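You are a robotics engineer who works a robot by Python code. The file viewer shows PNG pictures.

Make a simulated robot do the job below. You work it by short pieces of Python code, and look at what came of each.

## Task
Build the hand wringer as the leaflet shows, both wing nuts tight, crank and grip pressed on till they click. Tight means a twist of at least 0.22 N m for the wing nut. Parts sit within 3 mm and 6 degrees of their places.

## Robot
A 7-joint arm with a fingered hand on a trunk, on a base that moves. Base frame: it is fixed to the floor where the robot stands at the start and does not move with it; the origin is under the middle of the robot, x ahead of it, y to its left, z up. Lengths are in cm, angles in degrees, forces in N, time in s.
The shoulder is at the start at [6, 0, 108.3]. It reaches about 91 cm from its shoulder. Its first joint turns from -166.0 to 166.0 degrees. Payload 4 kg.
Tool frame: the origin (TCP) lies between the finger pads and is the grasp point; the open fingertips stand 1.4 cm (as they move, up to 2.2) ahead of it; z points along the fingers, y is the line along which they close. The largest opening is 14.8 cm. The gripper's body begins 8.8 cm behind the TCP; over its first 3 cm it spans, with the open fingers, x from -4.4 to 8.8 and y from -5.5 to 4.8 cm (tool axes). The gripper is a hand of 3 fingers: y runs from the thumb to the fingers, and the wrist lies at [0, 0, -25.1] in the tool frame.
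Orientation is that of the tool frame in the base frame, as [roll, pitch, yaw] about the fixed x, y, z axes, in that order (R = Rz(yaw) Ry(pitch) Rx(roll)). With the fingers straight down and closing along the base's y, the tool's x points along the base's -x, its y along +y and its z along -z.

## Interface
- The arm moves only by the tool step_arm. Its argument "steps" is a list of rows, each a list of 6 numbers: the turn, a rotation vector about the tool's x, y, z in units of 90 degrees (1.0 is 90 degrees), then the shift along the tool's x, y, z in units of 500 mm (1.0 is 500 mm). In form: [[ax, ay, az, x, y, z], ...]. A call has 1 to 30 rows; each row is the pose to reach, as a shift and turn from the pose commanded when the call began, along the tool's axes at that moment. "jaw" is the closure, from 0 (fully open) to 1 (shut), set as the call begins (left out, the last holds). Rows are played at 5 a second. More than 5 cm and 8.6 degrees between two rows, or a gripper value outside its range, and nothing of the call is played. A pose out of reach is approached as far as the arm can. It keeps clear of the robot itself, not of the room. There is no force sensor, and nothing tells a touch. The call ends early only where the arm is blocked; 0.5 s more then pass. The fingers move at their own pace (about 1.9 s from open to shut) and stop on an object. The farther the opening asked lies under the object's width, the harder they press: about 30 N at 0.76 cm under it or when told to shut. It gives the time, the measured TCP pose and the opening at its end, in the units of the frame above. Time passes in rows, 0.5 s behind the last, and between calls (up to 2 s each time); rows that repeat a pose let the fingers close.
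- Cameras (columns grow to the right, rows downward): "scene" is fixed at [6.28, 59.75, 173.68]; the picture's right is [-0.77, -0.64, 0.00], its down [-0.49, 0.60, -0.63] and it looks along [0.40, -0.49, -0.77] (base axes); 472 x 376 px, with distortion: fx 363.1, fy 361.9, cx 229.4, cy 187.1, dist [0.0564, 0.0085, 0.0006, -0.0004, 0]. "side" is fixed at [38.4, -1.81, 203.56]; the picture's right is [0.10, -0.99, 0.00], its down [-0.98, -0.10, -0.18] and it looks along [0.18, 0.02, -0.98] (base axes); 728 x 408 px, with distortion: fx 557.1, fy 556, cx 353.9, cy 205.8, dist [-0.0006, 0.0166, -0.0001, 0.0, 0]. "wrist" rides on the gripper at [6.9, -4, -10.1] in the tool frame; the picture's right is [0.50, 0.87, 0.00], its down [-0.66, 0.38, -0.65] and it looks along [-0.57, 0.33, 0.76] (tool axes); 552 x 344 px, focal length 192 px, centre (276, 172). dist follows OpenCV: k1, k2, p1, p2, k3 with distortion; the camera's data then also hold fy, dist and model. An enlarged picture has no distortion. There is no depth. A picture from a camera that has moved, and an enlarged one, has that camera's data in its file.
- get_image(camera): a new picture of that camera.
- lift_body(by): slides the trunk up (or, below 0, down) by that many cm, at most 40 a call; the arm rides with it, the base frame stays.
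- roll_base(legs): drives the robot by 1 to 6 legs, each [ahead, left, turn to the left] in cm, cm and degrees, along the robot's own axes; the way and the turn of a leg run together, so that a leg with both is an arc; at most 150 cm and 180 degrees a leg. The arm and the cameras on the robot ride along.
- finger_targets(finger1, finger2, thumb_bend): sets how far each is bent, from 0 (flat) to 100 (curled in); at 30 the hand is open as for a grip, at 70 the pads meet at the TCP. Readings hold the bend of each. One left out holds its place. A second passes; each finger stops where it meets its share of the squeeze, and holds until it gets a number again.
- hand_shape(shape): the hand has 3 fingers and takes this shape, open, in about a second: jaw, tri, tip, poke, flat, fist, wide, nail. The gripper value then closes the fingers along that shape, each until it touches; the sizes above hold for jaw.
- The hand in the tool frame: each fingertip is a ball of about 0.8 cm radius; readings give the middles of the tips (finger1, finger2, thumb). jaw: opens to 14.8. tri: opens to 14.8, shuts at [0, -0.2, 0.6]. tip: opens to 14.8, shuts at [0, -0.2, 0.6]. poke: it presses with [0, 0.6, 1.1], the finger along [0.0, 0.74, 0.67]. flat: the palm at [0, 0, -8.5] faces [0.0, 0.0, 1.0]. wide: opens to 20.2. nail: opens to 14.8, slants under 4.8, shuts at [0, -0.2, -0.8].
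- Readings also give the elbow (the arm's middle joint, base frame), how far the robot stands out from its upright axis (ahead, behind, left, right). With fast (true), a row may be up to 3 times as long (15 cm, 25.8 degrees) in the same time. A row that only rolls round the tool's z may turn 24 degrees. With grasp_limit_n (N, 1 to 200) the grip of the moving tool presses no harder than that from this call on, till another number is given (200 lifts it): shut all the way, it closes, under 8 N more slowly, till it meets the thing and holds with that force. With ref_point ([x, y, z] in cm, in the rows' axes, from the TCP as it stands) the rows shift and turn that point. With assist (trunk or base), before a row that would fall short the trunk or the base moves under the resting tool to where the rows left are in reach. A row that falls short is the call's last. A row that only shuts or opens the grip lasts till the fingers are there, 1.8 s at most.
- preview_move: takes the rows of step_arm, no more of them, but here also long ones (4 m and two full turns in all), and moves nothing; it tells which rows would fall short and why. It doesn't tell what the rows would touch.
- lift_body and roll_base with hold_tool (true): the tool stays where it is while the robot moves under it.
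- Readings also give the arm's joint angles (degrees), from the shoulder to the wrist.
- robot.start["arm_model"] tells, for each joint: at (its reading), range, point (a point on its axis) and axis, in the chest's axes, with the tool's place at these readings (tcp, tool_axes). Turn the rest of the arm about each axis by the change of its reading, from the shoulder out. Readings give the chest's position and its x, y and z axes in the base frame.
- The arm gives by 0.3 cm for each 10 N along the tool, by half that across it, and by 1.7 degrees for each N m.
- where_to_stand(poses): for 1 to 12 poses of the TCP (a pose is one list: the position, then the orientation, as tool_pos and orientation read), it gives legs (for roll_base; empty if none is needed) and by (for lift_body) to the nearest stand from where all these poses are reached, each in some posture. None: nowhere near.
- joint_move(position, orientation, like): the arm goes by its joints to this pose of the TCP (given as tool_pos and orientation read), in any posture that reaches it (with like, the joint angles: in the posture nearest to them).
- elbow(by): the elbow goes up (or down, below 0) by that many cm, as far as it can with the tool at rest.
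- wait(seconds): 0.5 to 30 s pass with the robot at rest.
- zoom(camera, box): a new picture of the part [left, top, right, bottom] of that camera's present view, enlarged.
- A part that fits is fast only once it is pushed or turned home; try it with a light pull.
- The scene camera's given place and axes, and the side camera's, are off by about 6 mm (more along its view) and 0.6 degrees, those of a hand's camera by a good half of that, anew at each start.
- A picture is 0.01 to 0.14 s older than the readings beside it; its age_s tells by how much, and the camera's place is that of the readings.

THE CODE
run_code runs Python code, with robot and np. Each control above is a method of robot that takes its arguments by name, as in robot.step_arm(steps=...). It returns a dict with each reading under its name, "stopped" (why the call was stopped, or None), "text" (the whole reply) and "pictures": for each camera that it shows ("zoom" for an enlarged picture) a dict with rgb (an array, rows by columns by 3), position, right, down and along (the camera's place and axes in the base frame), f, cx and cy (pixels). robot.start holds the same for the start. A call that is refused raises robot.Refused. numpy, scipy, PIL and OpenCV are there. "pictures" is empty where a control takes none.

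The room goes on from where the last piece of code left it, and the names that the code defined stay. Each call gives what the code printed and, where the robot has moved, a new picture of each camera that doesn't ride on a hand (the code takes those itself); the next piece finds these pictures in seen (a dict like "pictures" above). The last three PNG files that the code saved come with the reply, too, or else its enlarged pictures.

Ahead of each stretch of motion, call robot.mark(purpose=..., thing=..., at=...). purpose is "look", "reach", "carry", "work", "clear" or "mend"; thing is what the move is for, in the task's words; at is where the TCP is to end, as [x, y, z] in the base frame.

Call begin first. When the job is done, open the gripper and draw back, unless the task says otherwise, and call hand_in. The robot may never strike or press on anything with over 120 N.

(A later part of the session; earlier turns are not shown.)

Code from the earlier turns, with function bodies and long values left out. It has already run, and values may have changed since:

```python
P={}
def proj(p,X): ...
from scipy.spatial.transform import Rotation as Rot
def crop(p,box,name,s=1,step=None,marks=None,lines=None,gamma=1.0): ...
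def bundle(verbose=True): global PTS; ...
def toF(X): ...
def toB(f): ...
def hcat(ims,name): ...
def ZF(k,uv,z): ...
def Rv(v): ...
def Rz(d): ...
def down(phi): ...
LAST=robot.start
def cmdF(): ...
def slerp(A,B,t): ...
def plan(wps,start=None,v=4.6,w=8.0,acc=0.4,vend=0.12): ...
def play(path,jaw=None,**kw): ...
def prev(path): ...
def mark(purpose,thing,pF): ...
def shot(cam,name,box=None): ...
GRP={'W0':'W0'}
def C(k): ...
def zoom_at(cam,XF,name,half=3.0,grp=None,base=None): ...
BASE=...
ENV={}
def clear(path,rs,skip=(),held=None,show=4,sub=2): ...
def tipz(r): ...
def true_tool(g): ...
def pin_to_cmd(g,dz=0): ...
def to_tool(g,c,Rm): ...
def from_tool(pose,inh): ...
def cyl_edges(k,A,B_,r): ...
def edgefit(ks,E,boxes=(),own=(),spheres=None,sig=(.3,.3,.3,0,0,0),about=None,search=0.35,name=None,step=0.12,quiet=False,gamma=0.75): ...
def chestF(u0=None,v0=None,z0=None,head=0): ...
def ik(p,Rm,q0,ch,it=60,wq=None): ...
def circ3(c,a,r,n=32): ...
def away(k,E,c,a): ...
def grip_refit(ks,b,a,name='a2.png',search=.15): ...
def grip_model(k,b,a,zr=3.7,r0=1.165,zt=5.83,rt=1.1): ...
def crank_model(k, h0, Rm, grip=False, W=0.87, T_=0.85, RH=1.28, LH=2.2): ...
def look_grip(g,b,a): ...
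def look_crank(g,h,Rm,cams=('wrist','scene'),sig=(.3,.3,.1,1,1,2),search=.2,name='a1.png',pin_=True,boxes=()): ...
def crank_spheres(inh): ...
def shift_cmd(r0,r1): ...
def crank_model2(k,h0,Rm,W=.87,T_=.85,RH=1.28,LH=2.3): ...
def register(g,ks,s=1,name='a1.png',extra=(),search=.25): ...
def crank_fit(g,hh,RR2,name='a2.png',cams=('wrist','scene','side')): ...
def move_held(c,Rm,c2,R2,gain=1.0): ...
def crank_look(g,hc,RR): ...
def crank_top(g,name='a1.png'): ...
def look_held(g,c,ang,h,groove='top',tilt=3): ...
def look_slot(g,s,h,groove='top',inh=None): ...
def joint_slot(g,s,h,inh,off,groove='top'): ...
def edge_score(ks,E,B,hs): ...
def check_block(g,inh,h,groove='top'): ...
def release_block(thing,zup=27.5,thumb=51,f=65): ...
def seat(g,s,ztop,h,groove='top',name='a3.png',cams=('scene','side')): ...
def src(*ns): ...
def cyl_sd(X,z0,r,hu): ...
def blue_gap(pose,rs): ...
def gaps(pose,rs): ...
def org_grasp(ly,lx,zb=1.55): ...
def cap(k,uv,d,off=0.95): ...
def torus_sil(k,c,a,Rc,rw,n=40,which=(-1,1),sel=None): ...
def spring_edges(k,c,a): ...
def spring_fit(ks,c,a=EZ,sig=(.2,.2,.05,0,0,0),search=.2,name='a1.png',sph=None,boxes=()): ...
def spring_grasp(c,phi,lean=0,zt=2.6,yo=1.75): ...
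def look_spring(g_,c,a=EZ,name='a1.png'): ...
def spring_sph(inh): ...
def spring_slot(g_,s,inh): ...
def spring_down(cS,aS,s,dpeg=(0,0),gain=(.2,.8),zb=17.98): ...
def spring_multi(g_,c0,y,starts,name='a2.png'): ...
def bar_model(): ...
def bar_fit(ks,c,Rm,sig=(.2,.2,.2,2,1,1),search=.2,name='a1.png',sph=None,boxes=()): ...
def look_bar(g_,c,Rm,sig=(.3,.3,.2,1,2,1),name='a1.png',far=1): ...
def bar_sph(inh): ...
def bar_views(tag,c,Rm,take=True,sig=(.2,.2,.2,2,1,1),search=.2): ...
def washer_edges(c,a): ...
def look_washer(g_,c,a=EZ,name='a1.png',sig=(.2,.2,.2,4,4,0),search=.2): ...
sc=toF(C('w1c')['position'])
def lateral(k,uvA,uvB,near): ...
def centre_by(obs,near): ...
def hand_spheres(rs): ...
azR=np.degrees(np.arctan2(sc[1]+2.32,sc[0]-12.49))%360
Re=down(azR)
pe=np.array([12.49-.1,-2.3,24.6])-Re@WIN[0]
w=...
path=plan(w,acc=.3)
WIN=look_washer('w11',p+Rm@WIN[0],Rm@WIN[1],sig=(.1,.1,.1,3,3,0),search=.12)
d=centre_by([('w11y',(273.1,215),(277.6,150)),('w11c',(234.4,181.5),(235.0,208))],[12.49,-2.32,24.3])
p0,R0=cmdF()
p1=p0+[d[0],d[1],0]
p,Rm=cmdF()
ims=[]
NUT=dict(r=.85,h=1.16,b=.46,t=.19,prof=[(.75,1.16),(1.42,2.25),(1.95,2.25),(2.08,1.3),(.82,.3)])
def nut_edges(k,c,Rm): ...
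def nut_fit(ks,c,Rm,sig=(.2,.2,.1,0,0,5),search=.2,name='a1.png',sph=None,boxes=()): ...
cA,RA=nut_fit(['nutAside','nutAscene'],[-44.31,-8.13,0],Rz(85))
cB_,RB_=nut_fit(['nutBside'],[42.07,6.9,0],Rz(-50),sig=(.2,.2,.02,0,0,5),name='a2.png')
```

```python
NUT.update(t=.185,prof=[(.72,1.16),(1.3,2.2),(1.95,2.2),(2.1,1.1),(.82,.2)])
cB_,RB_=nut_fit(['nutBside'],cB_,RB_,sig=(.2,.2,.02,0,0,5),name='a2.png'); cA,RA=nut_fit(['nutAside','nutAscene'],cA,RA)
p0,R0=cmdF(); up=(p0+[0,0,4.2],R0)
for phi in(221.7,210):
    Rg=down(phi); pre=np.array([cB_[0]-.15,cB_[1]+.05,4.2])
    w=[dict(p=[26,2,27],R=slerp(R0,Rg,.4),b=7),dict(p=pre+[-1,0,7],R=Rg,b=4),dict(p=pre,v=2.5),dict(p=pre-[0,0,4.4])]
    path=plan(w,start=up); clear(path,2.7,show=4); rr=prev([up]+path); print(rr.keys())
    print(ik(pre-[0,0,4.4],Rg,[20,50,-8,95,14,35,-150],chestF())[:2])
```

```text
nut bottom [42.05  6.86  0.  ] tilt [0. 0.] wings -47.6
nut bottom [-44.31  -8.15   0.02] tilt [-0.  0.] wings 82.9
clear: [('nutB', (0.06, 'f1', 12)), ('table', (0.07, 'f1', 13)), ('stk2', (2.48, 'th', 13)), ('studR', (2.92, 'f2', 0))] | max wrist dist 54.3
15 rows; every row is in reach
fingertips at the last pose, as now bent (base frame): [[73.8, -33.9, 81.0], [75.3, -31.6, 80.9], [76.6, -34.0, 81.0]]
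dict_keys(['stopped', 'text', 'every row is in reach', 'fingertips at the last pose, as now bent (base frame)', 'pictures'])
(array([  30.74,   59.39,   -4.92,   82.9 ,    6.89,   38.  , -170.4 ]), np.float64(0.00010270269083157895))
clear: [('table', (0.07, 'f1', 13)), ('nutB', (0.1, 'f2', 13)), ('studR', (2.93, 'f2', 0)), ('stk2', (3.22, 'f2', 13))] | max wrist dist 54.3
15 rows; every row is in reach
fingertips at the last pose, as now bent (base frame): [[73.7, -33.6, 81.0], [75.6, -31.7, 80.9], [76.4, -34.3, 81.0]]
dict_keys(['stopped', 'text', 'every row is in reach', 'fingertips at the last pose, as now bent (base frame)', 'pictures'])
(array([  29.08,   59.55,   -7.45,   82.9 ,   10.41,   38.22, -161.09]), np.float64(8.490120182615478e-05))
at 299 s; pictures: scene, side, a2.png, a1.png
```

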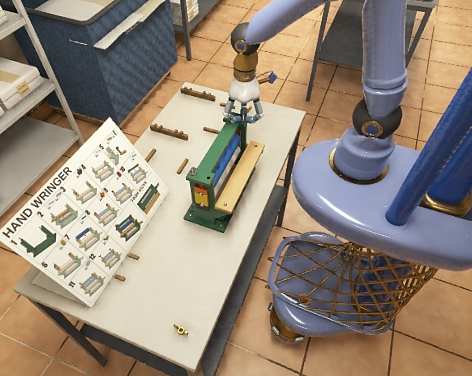

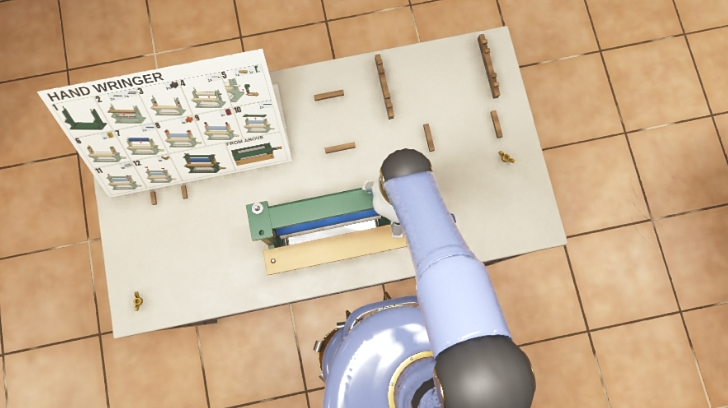

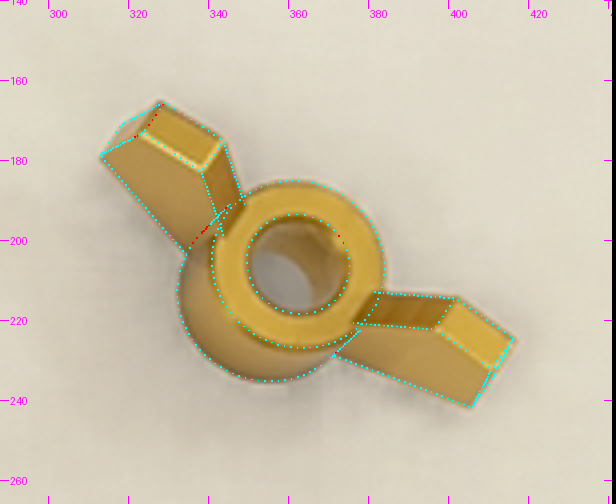

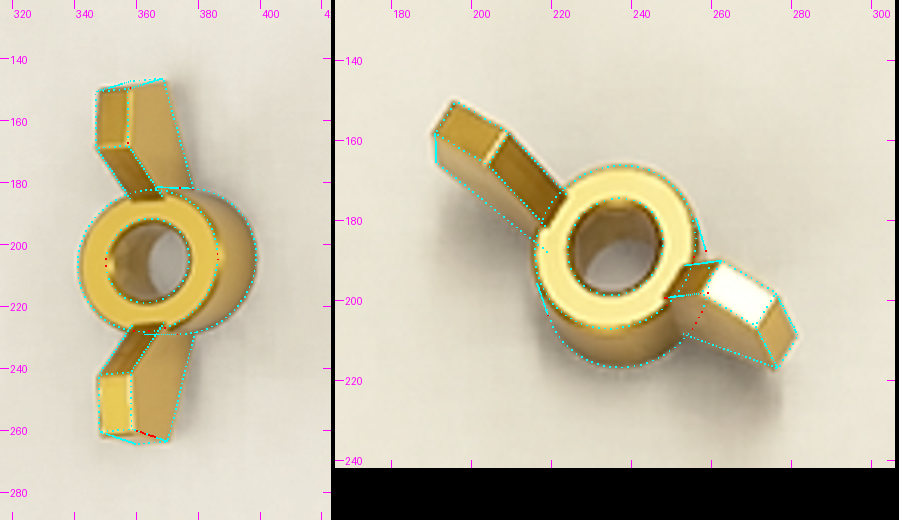

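```python
jw=1-3.8/14.8
p0,R0=cmdF(); mark('clear','right washer',p0+[0,0,4.2])
r=play([(p0,R0)]*3+plan([dict(p=p0+[0,0,4.2],v=1.6)],vend=.4),jaw=jw,grasp_limit_n=10)
zoom_at('scene',[12.49,-2.32,22.8],'w13c',half=3,base=BASE['scene']); crop('w13c',[160,110,310,260],'a3.png',s=4.6)
p0,R0=cmdF(); Rg=down(221); pre=np.array([cB_[0]-.15,cB_[1]+.05,3.6])
w=[dict(p=[26,2,27],R=slerp(R0,Rg,.4),b=7),dict(p=pre+[-1,0,7],R=Rg,b=4),dict(p=pre,v=2.5)]
mark('reach','right wing nut',[cB_[0],cB_[1],-.2]); r=play(plan(w))
shot('wrist','k1'); GRP['k1']='k1'; pin_to_cmd('k1'); zoom_at('wrist',cB_+[0,0,1],'k1z',half=3,grp='k1',base=P['k1'])
c,Rn=nut_fit(['k1z'],cB_+[-.15,.05,0],RB_,sig=(.2,.2,.08,0,0,2),search=.2); crop('k1z',[0,0,552,344],'a2.png',s=2)
```

```text
t 301.2 stopped None | cmd [12.37 -2.42 26.07] phi -160.3 | read-cmd [ 0.09 -0.02 -0.02] [ 0.16 -0.15 -0.19]
   open 3.79 nail bend [64.0, 64.0, 53.0] tips [[2.25, 1.33, -0.83], [-2.26, 1.43, -0.83], [0.05, -2.73, -0.83]]
   q [3.0, 5.1, 2.8, 120.9, -0.5, 53.8, -109.5] elbowF [ 12.16 -30.74  66.92] chest [18.05, -19.78, 114.17]
t 304.4 stopped None | cmd [41.9   6.91  3.6 ] phi -139.0 | read-cmd [ 0.07 -0.    0.03] [-0.14  0.01 -0.13]
   open 3.79 nail bend [64.0, 64.0, 53.0] tips [[2.25, 1.33, -0.83], [-2.26, 1.43, -0.83], [0.05, -2.73, -0.83]]
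   q [38.4, 54.7, 7.0, 84.3, -8.7, 41.6, -159.0] elbowF [ 30.41 -14.26  50.75] chest [18.14, -19.74, 114.3]
nut bottom [41.83  6.86  0.02] tilt [0. 0.] wings -47.4
at 304 s; pictures: scene, side, a3.png, a1.png, a2.png
```

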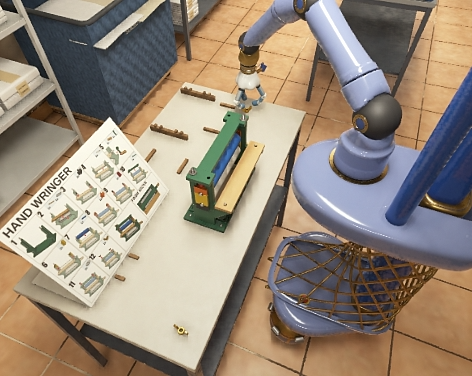

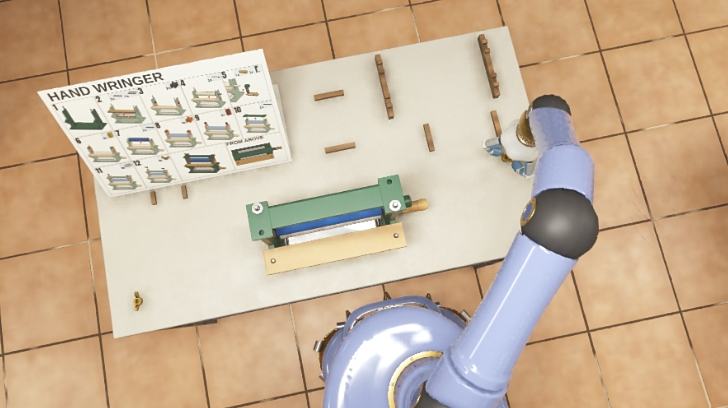

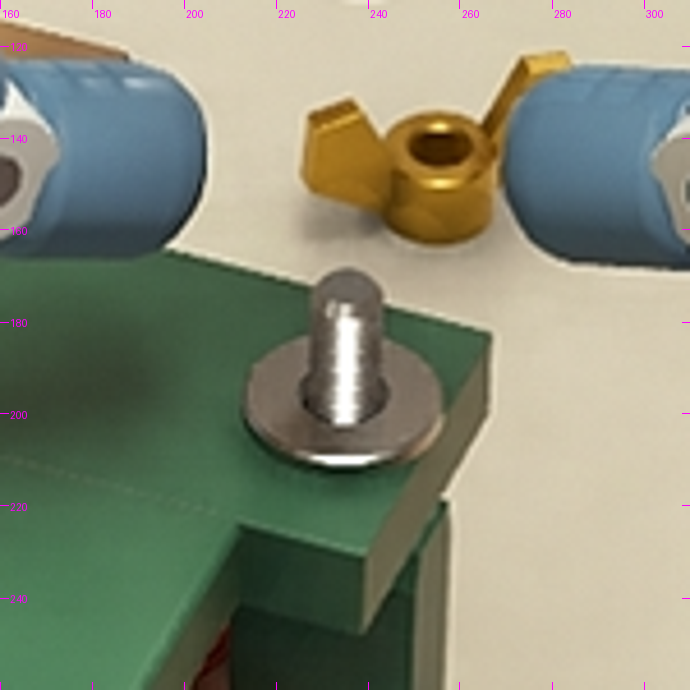

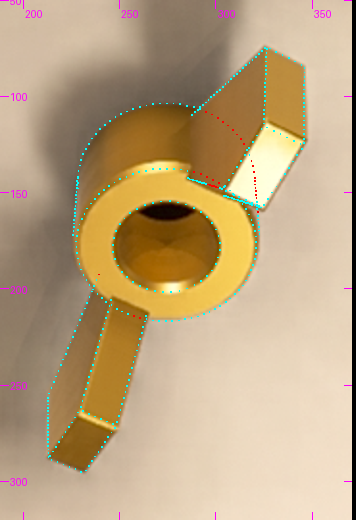

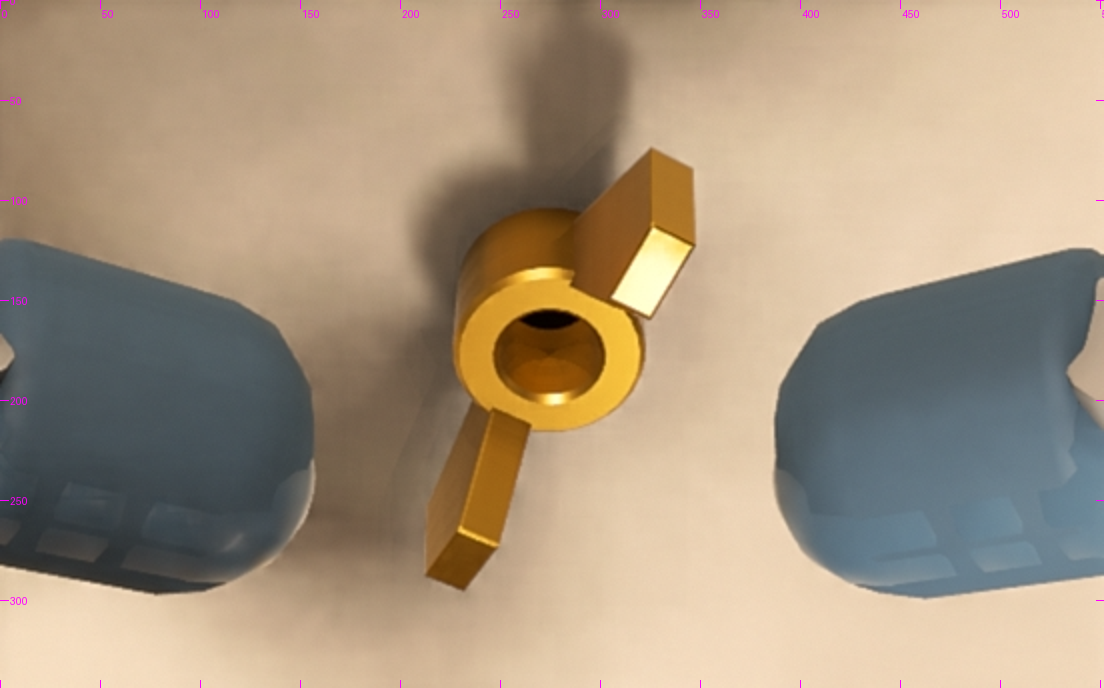

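```python
Rg=down(222.5); g=np.array([c[0],c[1],-0.2])
r=play(plan([dict(p=g+[0,0,2.6]+Rg[:,1]*.1,R=Rg,v=1.2,b=.3),dict(p=g+[0,0,.7]+Rg[:,1]*.1,v=1.1,b=.2),dict(p=g,v=.45)]))
r=play([cmdF()],jaw=1.0,grasp_limit_n=8)
def look_nut(g_,c,Rm,sig=(.15,.15,.1,4,4,4),name='a1.png',search=.15):
    shot('wrist',g_); GRP[g_]=g_; pin_to_cmd(g_); zoom_at('wrist',c+Rm[:,2]*1.0,g_+'z',half=2.6,grp=g_,base=P[g_]); t,Rt=true_tool(g_)
    tips=np.array(LAST['fingertips']); sph=np.c_[t+tips@Rt.T,[.8]*3]
    c,Rm=nut_fit([g_+'z'],c,Rm,sig=sig,search=search,sph=sph,name=name); inh=to_tool(g_,c,Rm); print('in hand',inh[0],'axis',inh[1][:2,2]*57.3,'wing angle in tool %.1f'%np.degrees(np.arctan2(inh[1][1,0],inh[1][0,0]))); return inh
KIN=look_nut('k2',c,Rn); crop('k2z',[0,0,552,344],'a2.png',s=2)
```

```text
t 305.7 stopped None | cmd [41.83  6.86 -0.2 ] phi -137.5 | read-cmd [ 0.15 -0.    0.05] [-0.14  0.01 -0.33]
   open 3.79 nail bend [64.0, 64.0, 53.0] tips [[2.25, 1.33, -0.83], [-2.26, 1.43, -0.83], [0.05, -2.73, -0.83]]
   q [39.4, 59.4, 8.4, 83.1, -11.9, 38.5, -158.1] elbowF [ 31.24 -13.44  48.31] chest [18.3, -19.86, 114.33]
t 307.2 stopped None | cmd [41.83  6.86 -0.2 ] phi -137.5 | read-cmd [ 0.14 -0.02  0.09] [-0.14  0.01 -0.33]
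   open 1.34 nail bend [72.0, 72.0, 58.0] tips [[1.13, 0.72, -0.75], [-1.15, 0.56, -0.8], [0.03, -1.63, -0.78]]
   q [39.4, 59.3, 8.4, 83.3, -11.9, 38.4, -158.1] elbowF [ 31.15 -13.4   48.24] chest [18.29, -19.85, 114.33]
nut bottom [41.99  6.98  0.  ] tilt [-0.43 -0.8 ] wings -48.3
in hand [ 0.02 -0.2  -0.2 ] axis [0.5  1.07] wing angle in tool 0.6
at 307 s; pictures: scene, side, a1.png, a2.png
```

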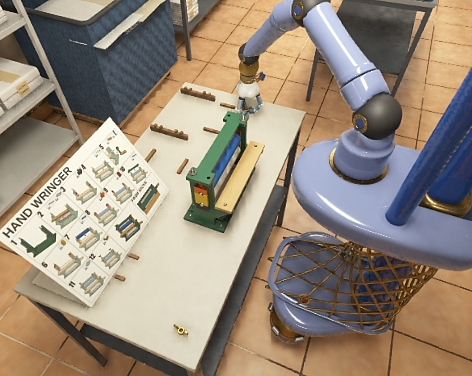

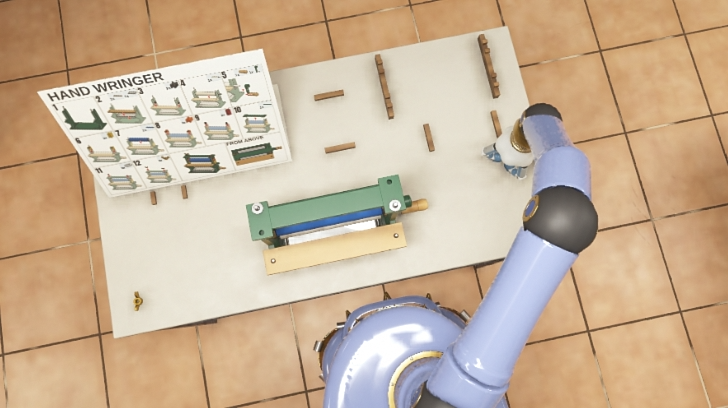

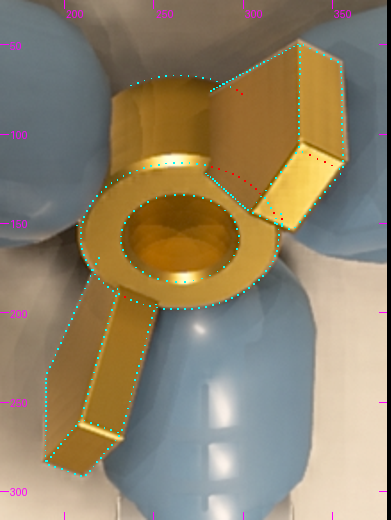

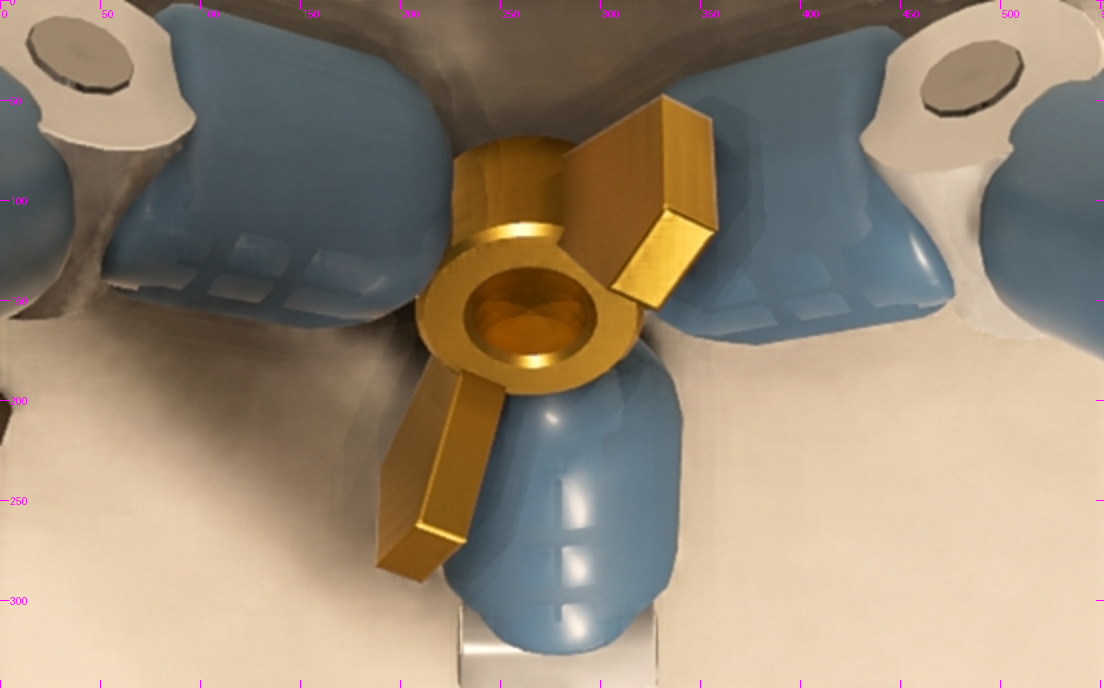

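```python
ENV.pop('nutB',None); STUD={1:np.array([12.49,-2.32,23.91]),-1:np.array([-12.49,2.32,23.91])}
p0,R0=cmdF(); Re=down(azR); pe=STUD[1]+[-.12,0.0,.5]-Re@KIN[0]
mark('carry','right wing nut',pe-[0,0,.6])
w=[dict(p=p0+[0,0,3.5],v=1.6,b=2),dict(p=[30,3,25],R=slerp(R0,Re,.6),b=7),dict(p=pe+[2,.5,3],R=Re,b=2),dict(p=pe+[0,0,1.2],v=2,b=.6),dict(p=pe,v=.8)]
path=plan(w,acc=.3); clear(path[:-2],1.6,show=4); r=play(path)
KIN=look_nut('k3',*from_tool(cmdF(),KIN),sig=(.1,.1,.1,3,3,3))
zoom_at('wrist',STUD[1]-[0,0,.2],'k3y',half=3,grp='k3',base=P['k3']); zoom_at('scene',STUD[1]+[0,0,.3],'k3c',half=3,base=BASE['scene'])
crop('k3y',[190,60,360,290],'a2.png',s=4); crop('k3c',[185,130,285,240],'a3.png',s=8)
```

```text
clear: [('table', (1.34, 'f1', 0)), ('studR', (2.64, 'f2', 11)), ('stk2', (2.96, 'th', 0)), ('barR', (4.28, 'f2', 11))] | max wrist dist 53.8
t 310.4 stopped None | cmd [12.18 -2.37 24.21] phi -160.3 | read-cmd [ 0.   -0.13 -0.19] [ 0.16 -0.15  0.11]
   open 1.29 nail bend [72.0, 73.0, 59.0] tips [[1.18, 0.63, -0.88], [-0.98, 0.51, -0.82], [0.08, -1.52, -0.74]]
   q [17.9, 7.3, 19.1, 122.6, -3.1, 50.5, -106.9] elbowF [ 13.45 -29.58  66.87] chest [18.28, -19.85, 114.33]
nut bottom [12.36 -2.37 24.48] tilt [0.85 0.83] wings -73.4
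in hand [ 0.06 -0.18 -0.27] axis [-0.52 -1.02] wing angle in tool 3.1
at 310 s; pictures: scene, side, a1.png, a2.png, a3.png
```

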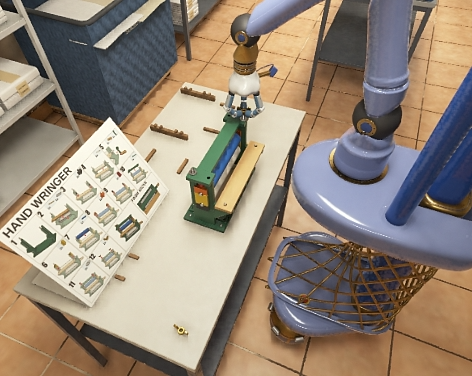

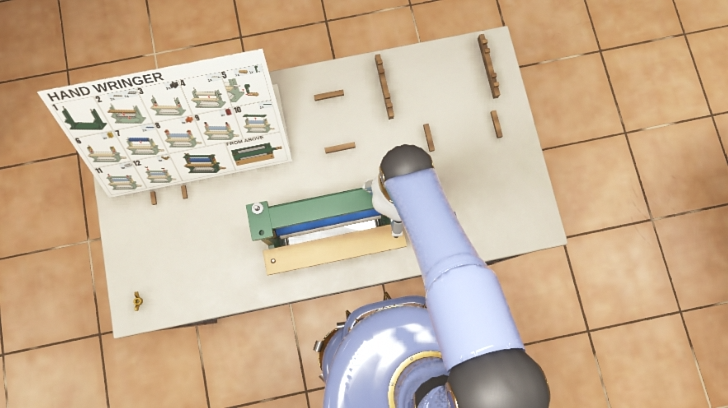

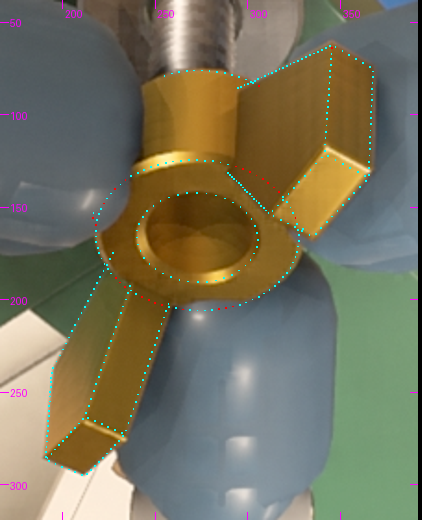

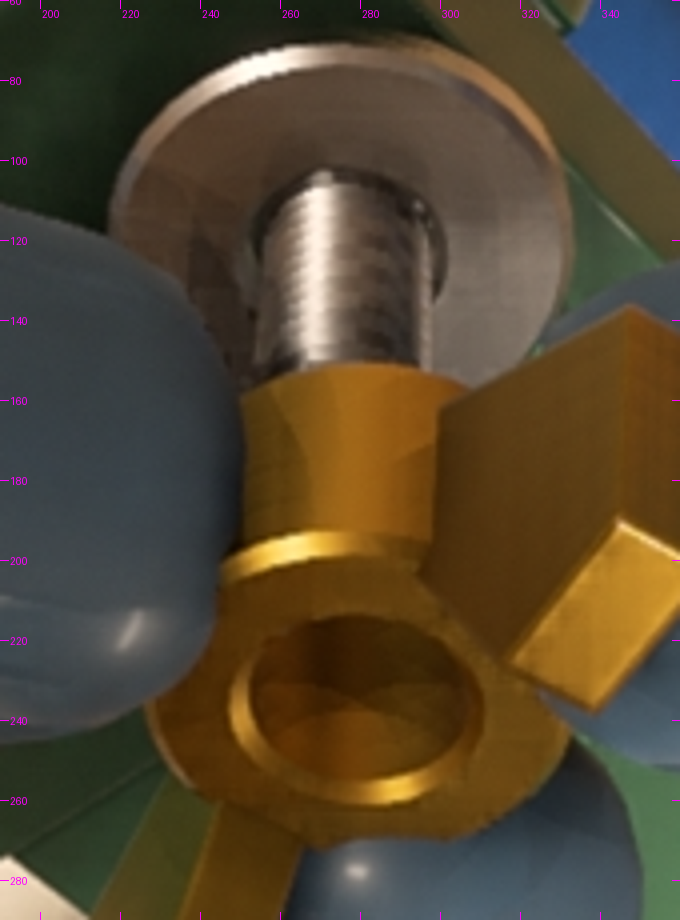

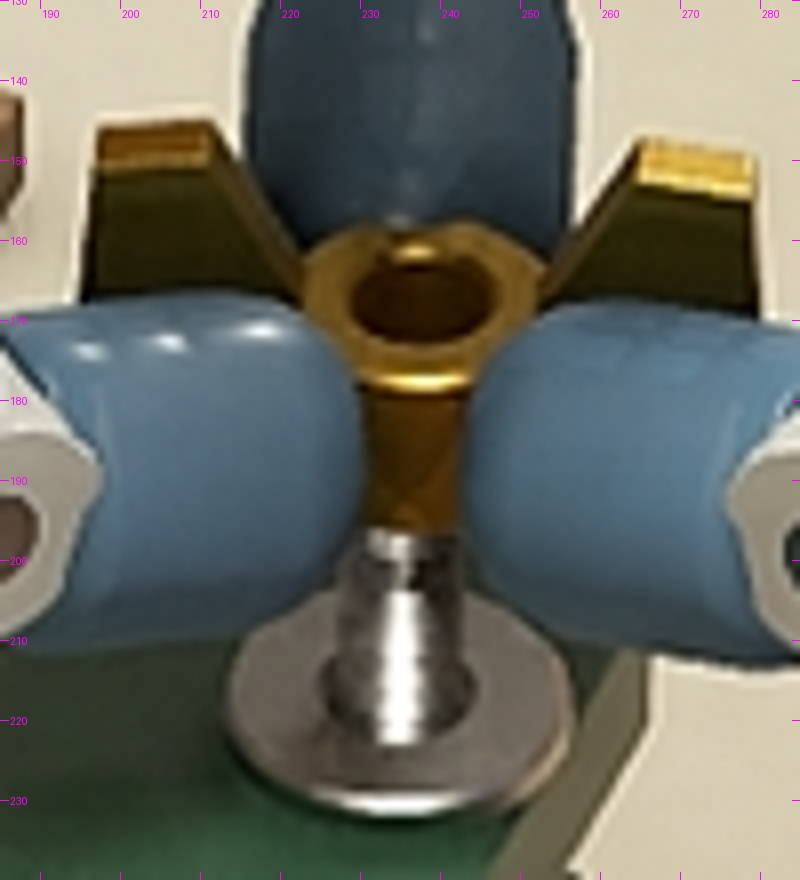

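```python
d=centre_by([('k3y',(279.5,237),(276,140)),('k3c',(237.9,167),(235.0,208))],STUD[1]+[0,0,.4]); print(d)
def height_on(k,uv,xy):
    o=toF(C(k)['position']); X=ZF(k,uv,20.); v=X-o; t=((np.array(xy)-o[:2])@v[:2])/(v[:2]@v[:2]); return o[2]+t*v[2]
print('hub top',height_on('k3c',(237.9,167),STUD[1][:2]-d),'washer top',height_on('k3c',(235,216.3),STUD[1][:2]))
c,Rn=from_tool(true_tool('k3'),KIN); cs,Rs=nut_fit(['k3c'],[*(STUD[1][:2]-d),24.4],Rn,sig=(.02,.02,.2,.5,.5,1),sph=np.c_[true_tool('k3')[0]+[.15,0,0]+np.array(LAST['fingertips'])@true_tool('k3')[1].T,[1.0]*3])
```

```text
[np.float64(0.095), np.float64(-0.082)]
[0.03 0.1 ]
hub top 25.547190946653885 washer top 22.406304485229256
nut bottom [12.45 -2.41 24.38] tilt [0.93 0.98] wings -73.1
at 310 s; pictures: a1.png
```

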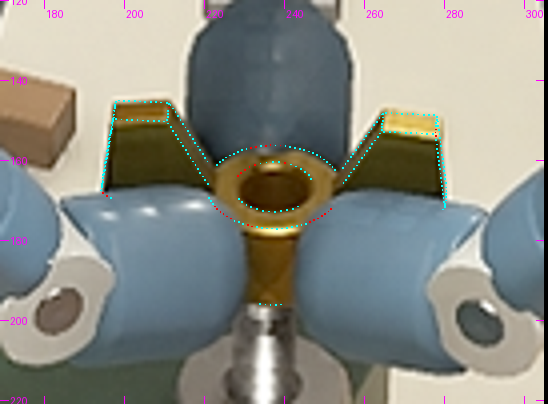

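```python
p0,R0=cmdF(); p1=p0+[d[0],d[1],0]
r=play(plan([dict(p=p1-[0,0,.2],v=.2,b=.05),dict(p=p1-[0,0,.85],v=.2)]))
def nut_state(tag,s,zguess,inh=None,name='a1.png'):
    """nut pose on stud s from scene (height) and wrist (in hand)"""
    p,Rm=cmdF(); c,Rn=from_tool((p,Rm),inh); ih=look_nut(tag,c,Rn,sig=(.1,.1,.15,3,3,4),name=name); c,Rn=from_tool(true_tool(tag),ih)
    zoom_at('scene',[*STUD[s][:2],zguess+.5],tag+'c',half=3,base=BASE['scene']); t,Rt=true_tool(tag)
    sph=np.c_[t+[.12,0,0]+np.array(LAST['fingertips'])@Rt.T,[1.0]*3]
    cs,Rs=nut_fit([tag+'c'],[*STUD[s][:2],zguess],Rn,sig=(.03,.03,.3,.5,.5,2),sph=sph,name='a2.png',search=.25); return ih,cs,Rs
KIN2,cs,Rs=nut_state('k4',1,23.7,KIN); crop('k4c',[185,130,285,240],'a3.png',s=7)
```

```text
t 311.7 stopped None | cmd [12.21 -2.27 23.36] phi -160.3 | read-cmd [ 0.02 -0.07 -0.1 ] [ 0.13 -0.06  0.11]
   open 1.33 nail bend [72.0, 73.0, 59.0] tips [[1.18, 0.63, -0.88], [-0.98, 0.51, -0.82], [-0.04, -1.66, -0.9]]
   q [17.8, 8.4, 19.0, 122.9, -3.6, 49.1, -106.6] elbowF [ 13.64 -29.25  67.02] chest [18.28, -19.85, 114.33]
nut bottom [12.41 -2.31 23.68] tilt [0.09 0.94] wings -72.3
in hand [ 0.11 -0.18 -0.32] axis [-0.78 -0.28] wing angle in tool 2.1
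nut bottom [12.47 -2.27 23.57] tilt [0.18 1.03] wings -72.1
at 312 s; pictures: scene, side, a1.png, a2.png, a3.png
```

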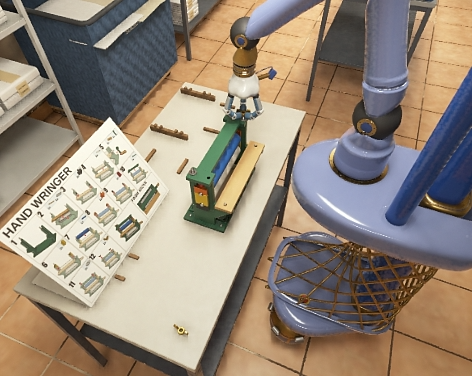

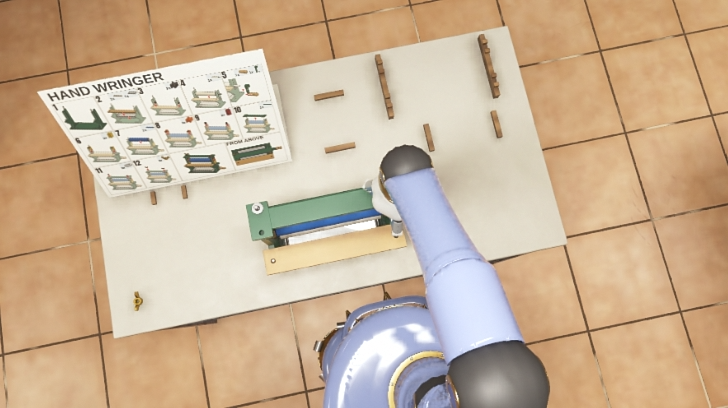

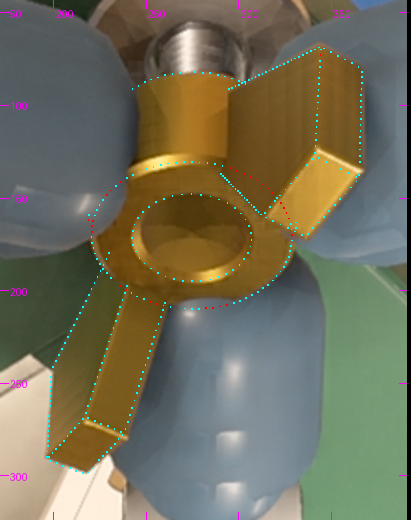

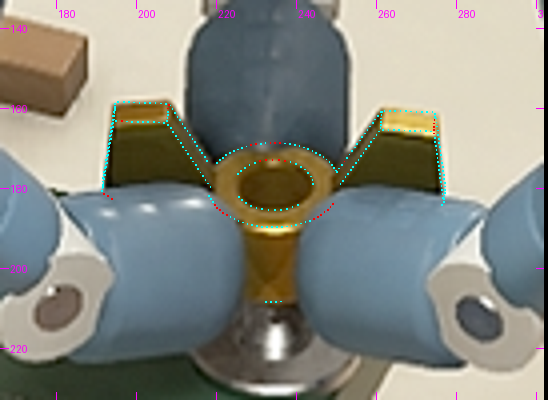

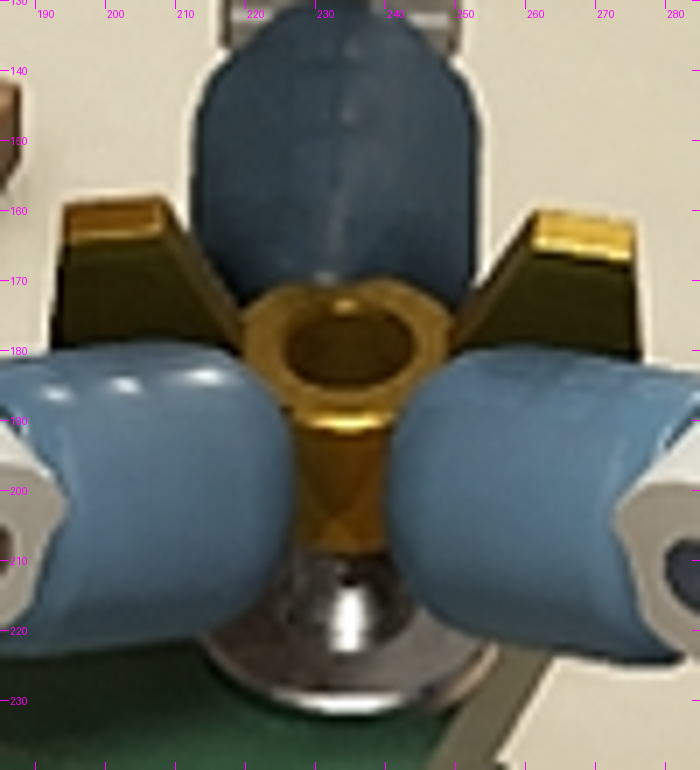

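```python
def turn_path(ang,dz,inh_xy=(0.07,-0.18),step=16,first=None,base=None):
    """clockwise seen from above by ang deg about the nut's axis; dz: total descent; first=(deg,dz) for a quicker start"""
    p0,R0=base or cmdF(); ax=p0+R0@[inh_xy[0],inh_xy[1],0]; n=int(np.ceil(abs(ang)/step))+1
    wts=np.ones(n); wts[0]=wts[-1]=.5; A=np.cumsum(wts)/wts.sum()*ang; out=[]
    for a in A:
        z=dz*a/ang if first is None else np.interp(a,[0,first[0],ang],[0,first[1],dz]); Rr=Rz(-a); out.append((ax+Rr@(p0-ax)-[0,0,z],Rr@R0))
    return out
def rows_of(path,start=None):
    p0,R0=start or cmdF(); rows=[]; prev_=np.zeros(3)
    for p,Rm in path:
        rv=Rot.from_matrix(R0.T@Rm).as_rotvec(); n=np.linalg.norm(rv)
        if n>1e-6:
            alt=rv*(1-2*np.pi/n)
            if np.linalg.norm(alt-prev_)<np.linalg.norm(rv-prev_): rv=alt
        prev_=rv; rows.append([float(x) for x in np.concatenate([rv/(np.pi/2),R0.T@(p-p0)/50])])
    return rows
path=turn_path(265,0.38,first=(50,.25)); print(np.round(rows_of(path)[-1],3)); prev(path)
mark('work','right wing nut',path[-1][0])
try: r=play(path)
except robot.Refused as e: print('refused',e)
```

```text
[ 0.    0.    2.94  0.01 -0.    0.01]
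18 rows; every row is in reach
fingertips at the last pose, as now bent (base frame): [[57.6, -9.1, 104.1], [56.1, -7.5, 104.0], [58.5, -6.8, 104.1]]
t 315.9 stopped None | cmd [12.41 -2.47 22.98] phi -65.3 | read-cmd [ 0.14 -0.1  -0.04] [-0.18 -0.08  0.11]
   open 1.28 nail bend [72.0, 73.0, 59.0] tips [[1.27, 0.69, -0.78], [-0.98, 0.51, -0.82], [-0.04, -1.66, -0.9]]
   q [-7.7, 8.2, -8.8, 123.5, 1.6, 48.5, 152.9] elbowF [ 11.67 -28.92  66.82] chest [18.27, -19.85, 114.33]
at 316 s; pictures: scene, side
```

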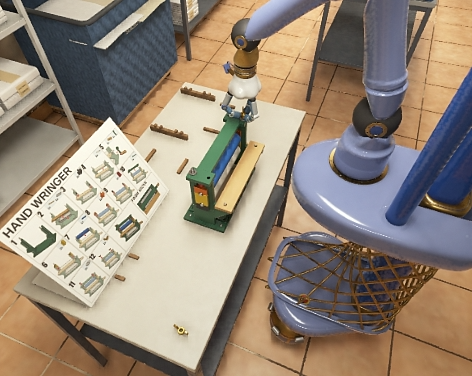

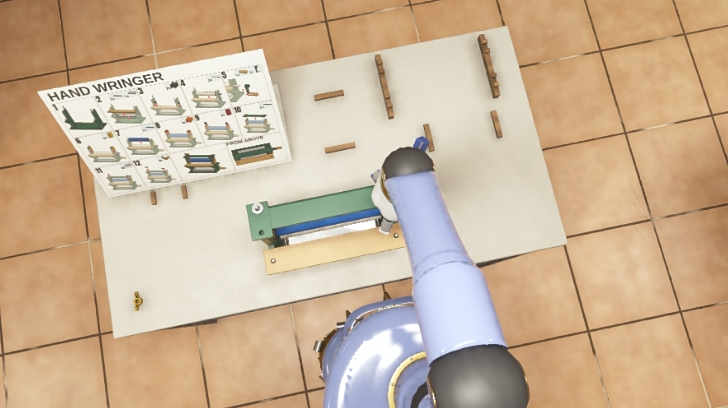

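```python
KIN3,cs,Rs=nut_state('k5',1,23.25,KIN2); hcat([crop('k5c',[175,130,295,250],None,s=5.5),crop('k5z',[130,0,420,344],None,s=1.9)],'a3.png')
```

```text
nut bottom [12.48 -2.26 23.33] tilt [-0.25 -0.67] wings 22.7
in hand [ 0.15 -0.16 -0.35] axis [-0.51  0.72] wing angle in tool 2.1
nut bottom [12.46 -2.25 23.11] tilt [-0.18 -0.36] wings 22.5
at 316 s; pictures: a1.png, a2.png, a3.png
```

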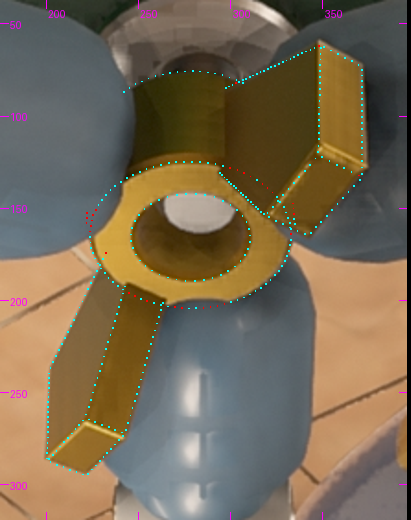

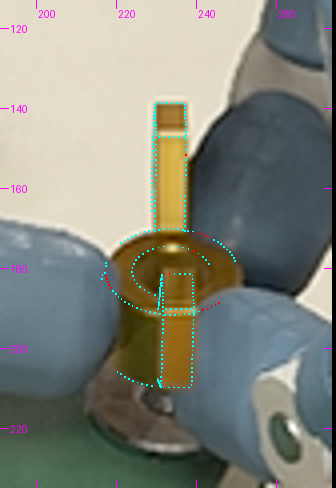

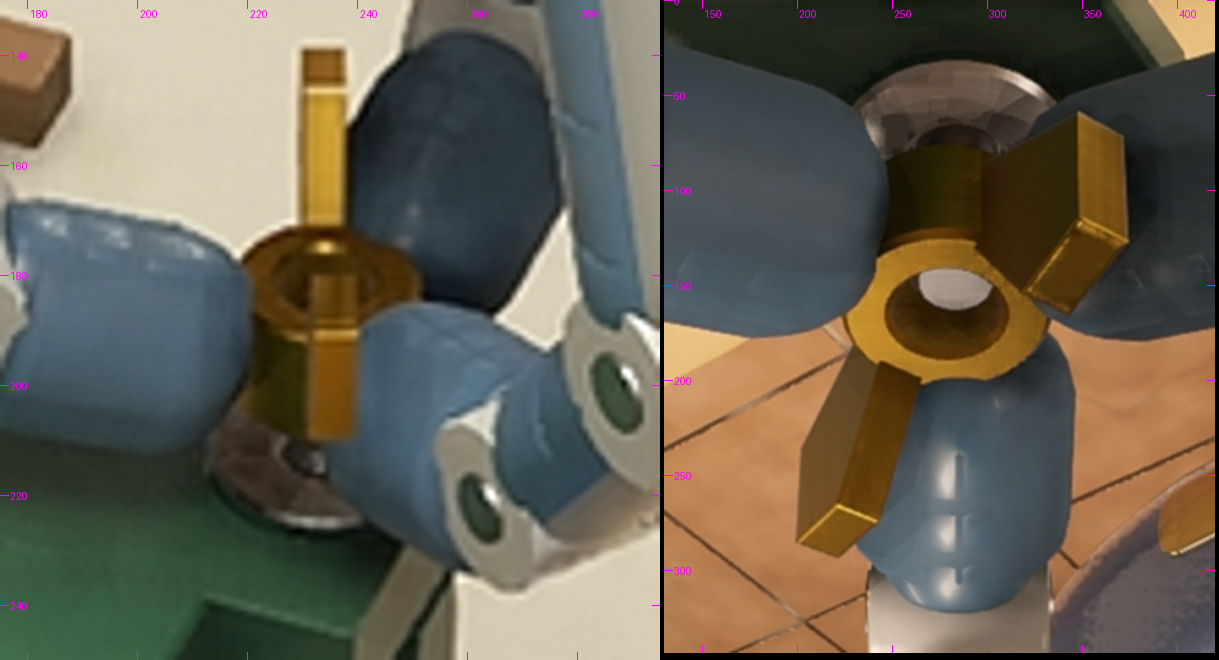

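```python
p0,R0=cmdF(); r=play(plan([dict(p=p0-[0,0,.35],v=.15)]))
KIN4,cs,Rs=nut_state('k6',1,22.95,KIN3); hcat([crop('k6c',[175,130,295,250],None,s=5.5),crop('k6z',[130,0,420,344],None,s=1.9)],'a3.png')
```

```text
t 317.0 stopped None | cmd [12.41 -2.47 22.63] phi -65.3 | read-cmd [ 0.12 -0.07  0.09] [-0.18 -0.08  0.01]
   open 1.33 nail bend [72.0, 73.0, 59.0] tips [[1.19, 0.68, -0.93], [-0.98, 0.51, -0.82], [-0.04, -1.66, -0.9]]
   q [-7.7, 8.5, -8.8, 123.7, 1.8, 48.0, 152.9] elbowF [ 11.52 -29.23  66.79] chest [18.0, -19.87, 114.36]
nut bottom [12.52 -2.28 23.03] tilt [-0.57 -0.88] wings 22.0
in hand [ 0.17 -0.13 -0.4 ] axis [-0.87  0.72] wing angle in tool 2.8
nut bottom [12.48 -2.31 22.9 ] tilt [-0.46 -0.69] wings 22.0
at 317 s; pictures: scene, side, a1.png, a2.png, a3.png
```

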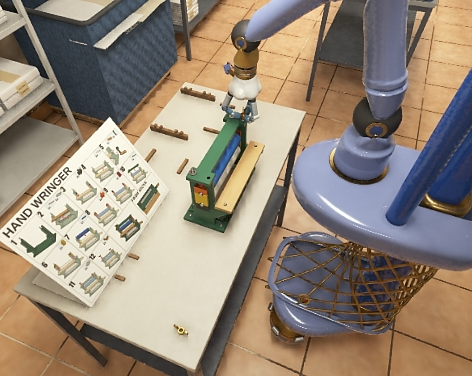

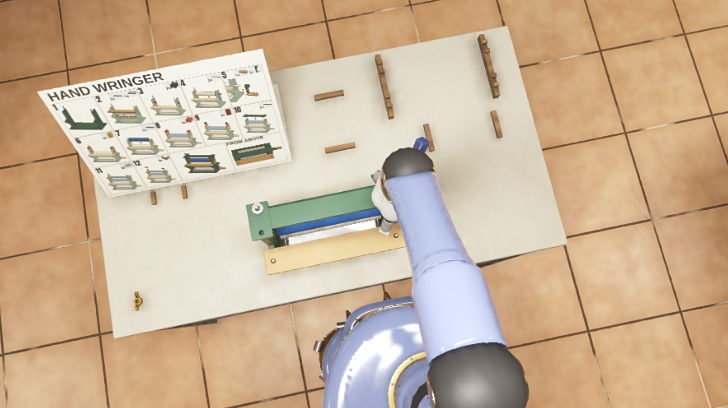

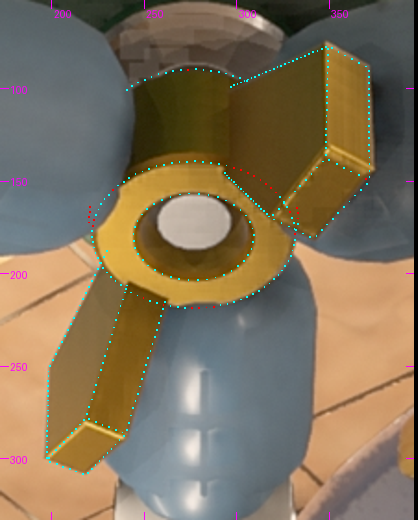

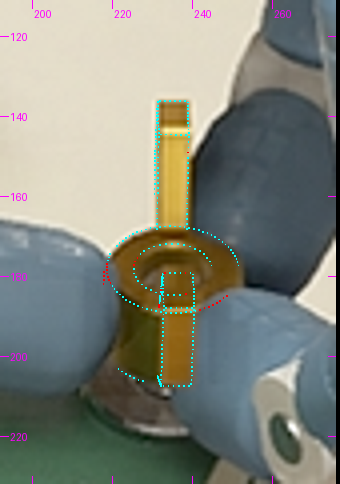

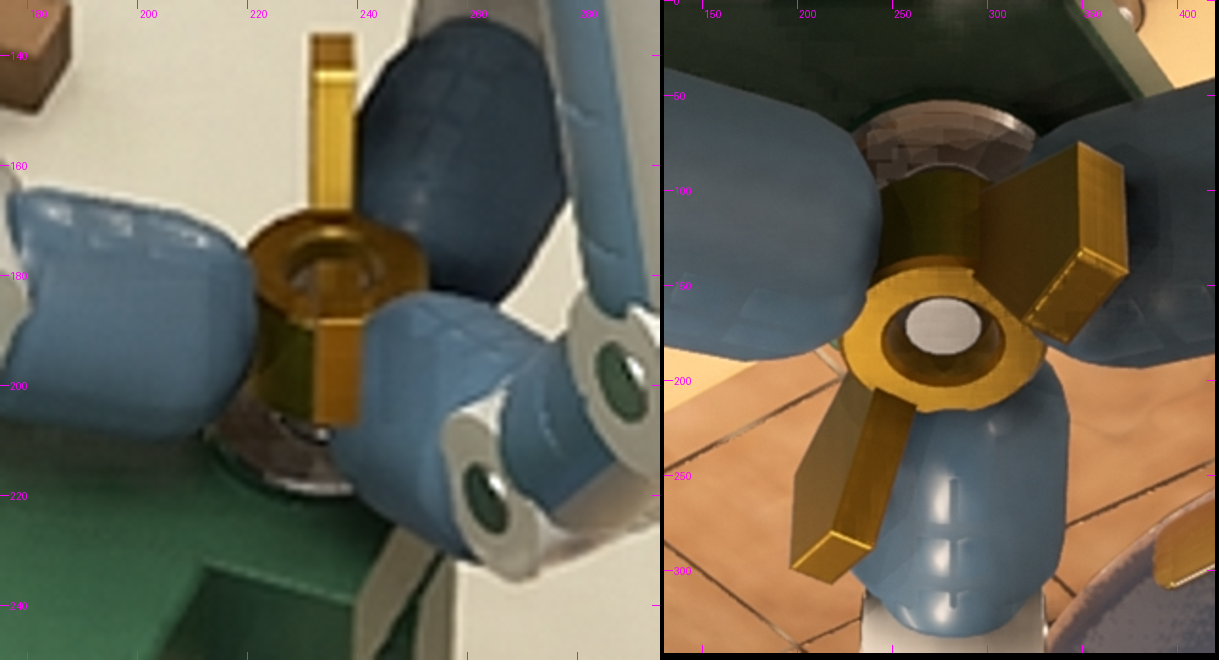

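```python
back=turn_path(-305,-0.1,inh_xy=(.1,-.17),step=22); fwd=turn_path(305,0.3,inh_xy=(.1,-.17),step=18,first=(25,.13),base=back[-1])
r=play(back)
KIN5,cs,Rs=nut_state('k7',1,22.9,KIN4)
r=play(fwd)
KIN6,cs,Rs=nut_state('k8',1,22.75,KIN5); hcat([crop('k7z',[130,0,420,344],None,s=1.9),crop('k8z',[130,0,420,344],None,s=1.9)],'a3.png')
```

```text
t 320.6 stopped None | cmd [12.26 -2.37 22.73] phi -120.3 | read-cmd [ 0.68 -0.79  0.22] [-0.31  0.07 -0.39]
   open 0.56 nail bend [76.0, 74.0, 90.0] tips [[0.59, 0.3, -1.22], [-0.72, 0.59, -0.82], [-0.04, -0.76, -1.18]]
   q [21.2, 8.3, 21.5, 124.1, -4.2, 48.5, -146.6] elbowF [ 13.78 -29.3   66.9 ] chest [17.85, -20.14, 114.24]
nut bottom [12.51 -2.28 23.19] tilt [-2.72 -1.52] wings -32.1
in hand [ 0.17 -0.2  -0.46] axis [-1.4   2.83] wing angle in tool 1.4
nut bottom [12.49 -2.32 22.87] tilt [-2.76 -1.55] wings -32.8
t 324.5 stopped None | cmd [12.41 -2.47 22.43] phi -65.3 | read-cmd [0.45 0.15 0.13] [ 0.18  0.08 -0.19]
   open 0.05 nail bend [76.0, 77.0, 62.0] tips [[0.72, -0.09, -1.02], [0.23, 0.59, -0.93], [0.0, -0.99, -0.89]]
   q [-10.3, 8.9, -12.1, 123.7, 2.5, 47.4, 151.9] elbowF [ 11.41 -28.64  66.89] chest [18.19, -19.93, 114.17]
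nut bottom [12.44 -2.23 22.94] tilt [ 1.59 -3.93] wings 21.0
in hand [ 0.12 -0.21 -0.51] axis [-0.11  4.1 ] wing angle in tool 3.5
nut bottom [12.49 -2.32 22.71] tilt [ 1.42 -3.91] wings 19.4
at 324 s; pictures: scene, side, a1.png, a2.png, a3.png
```

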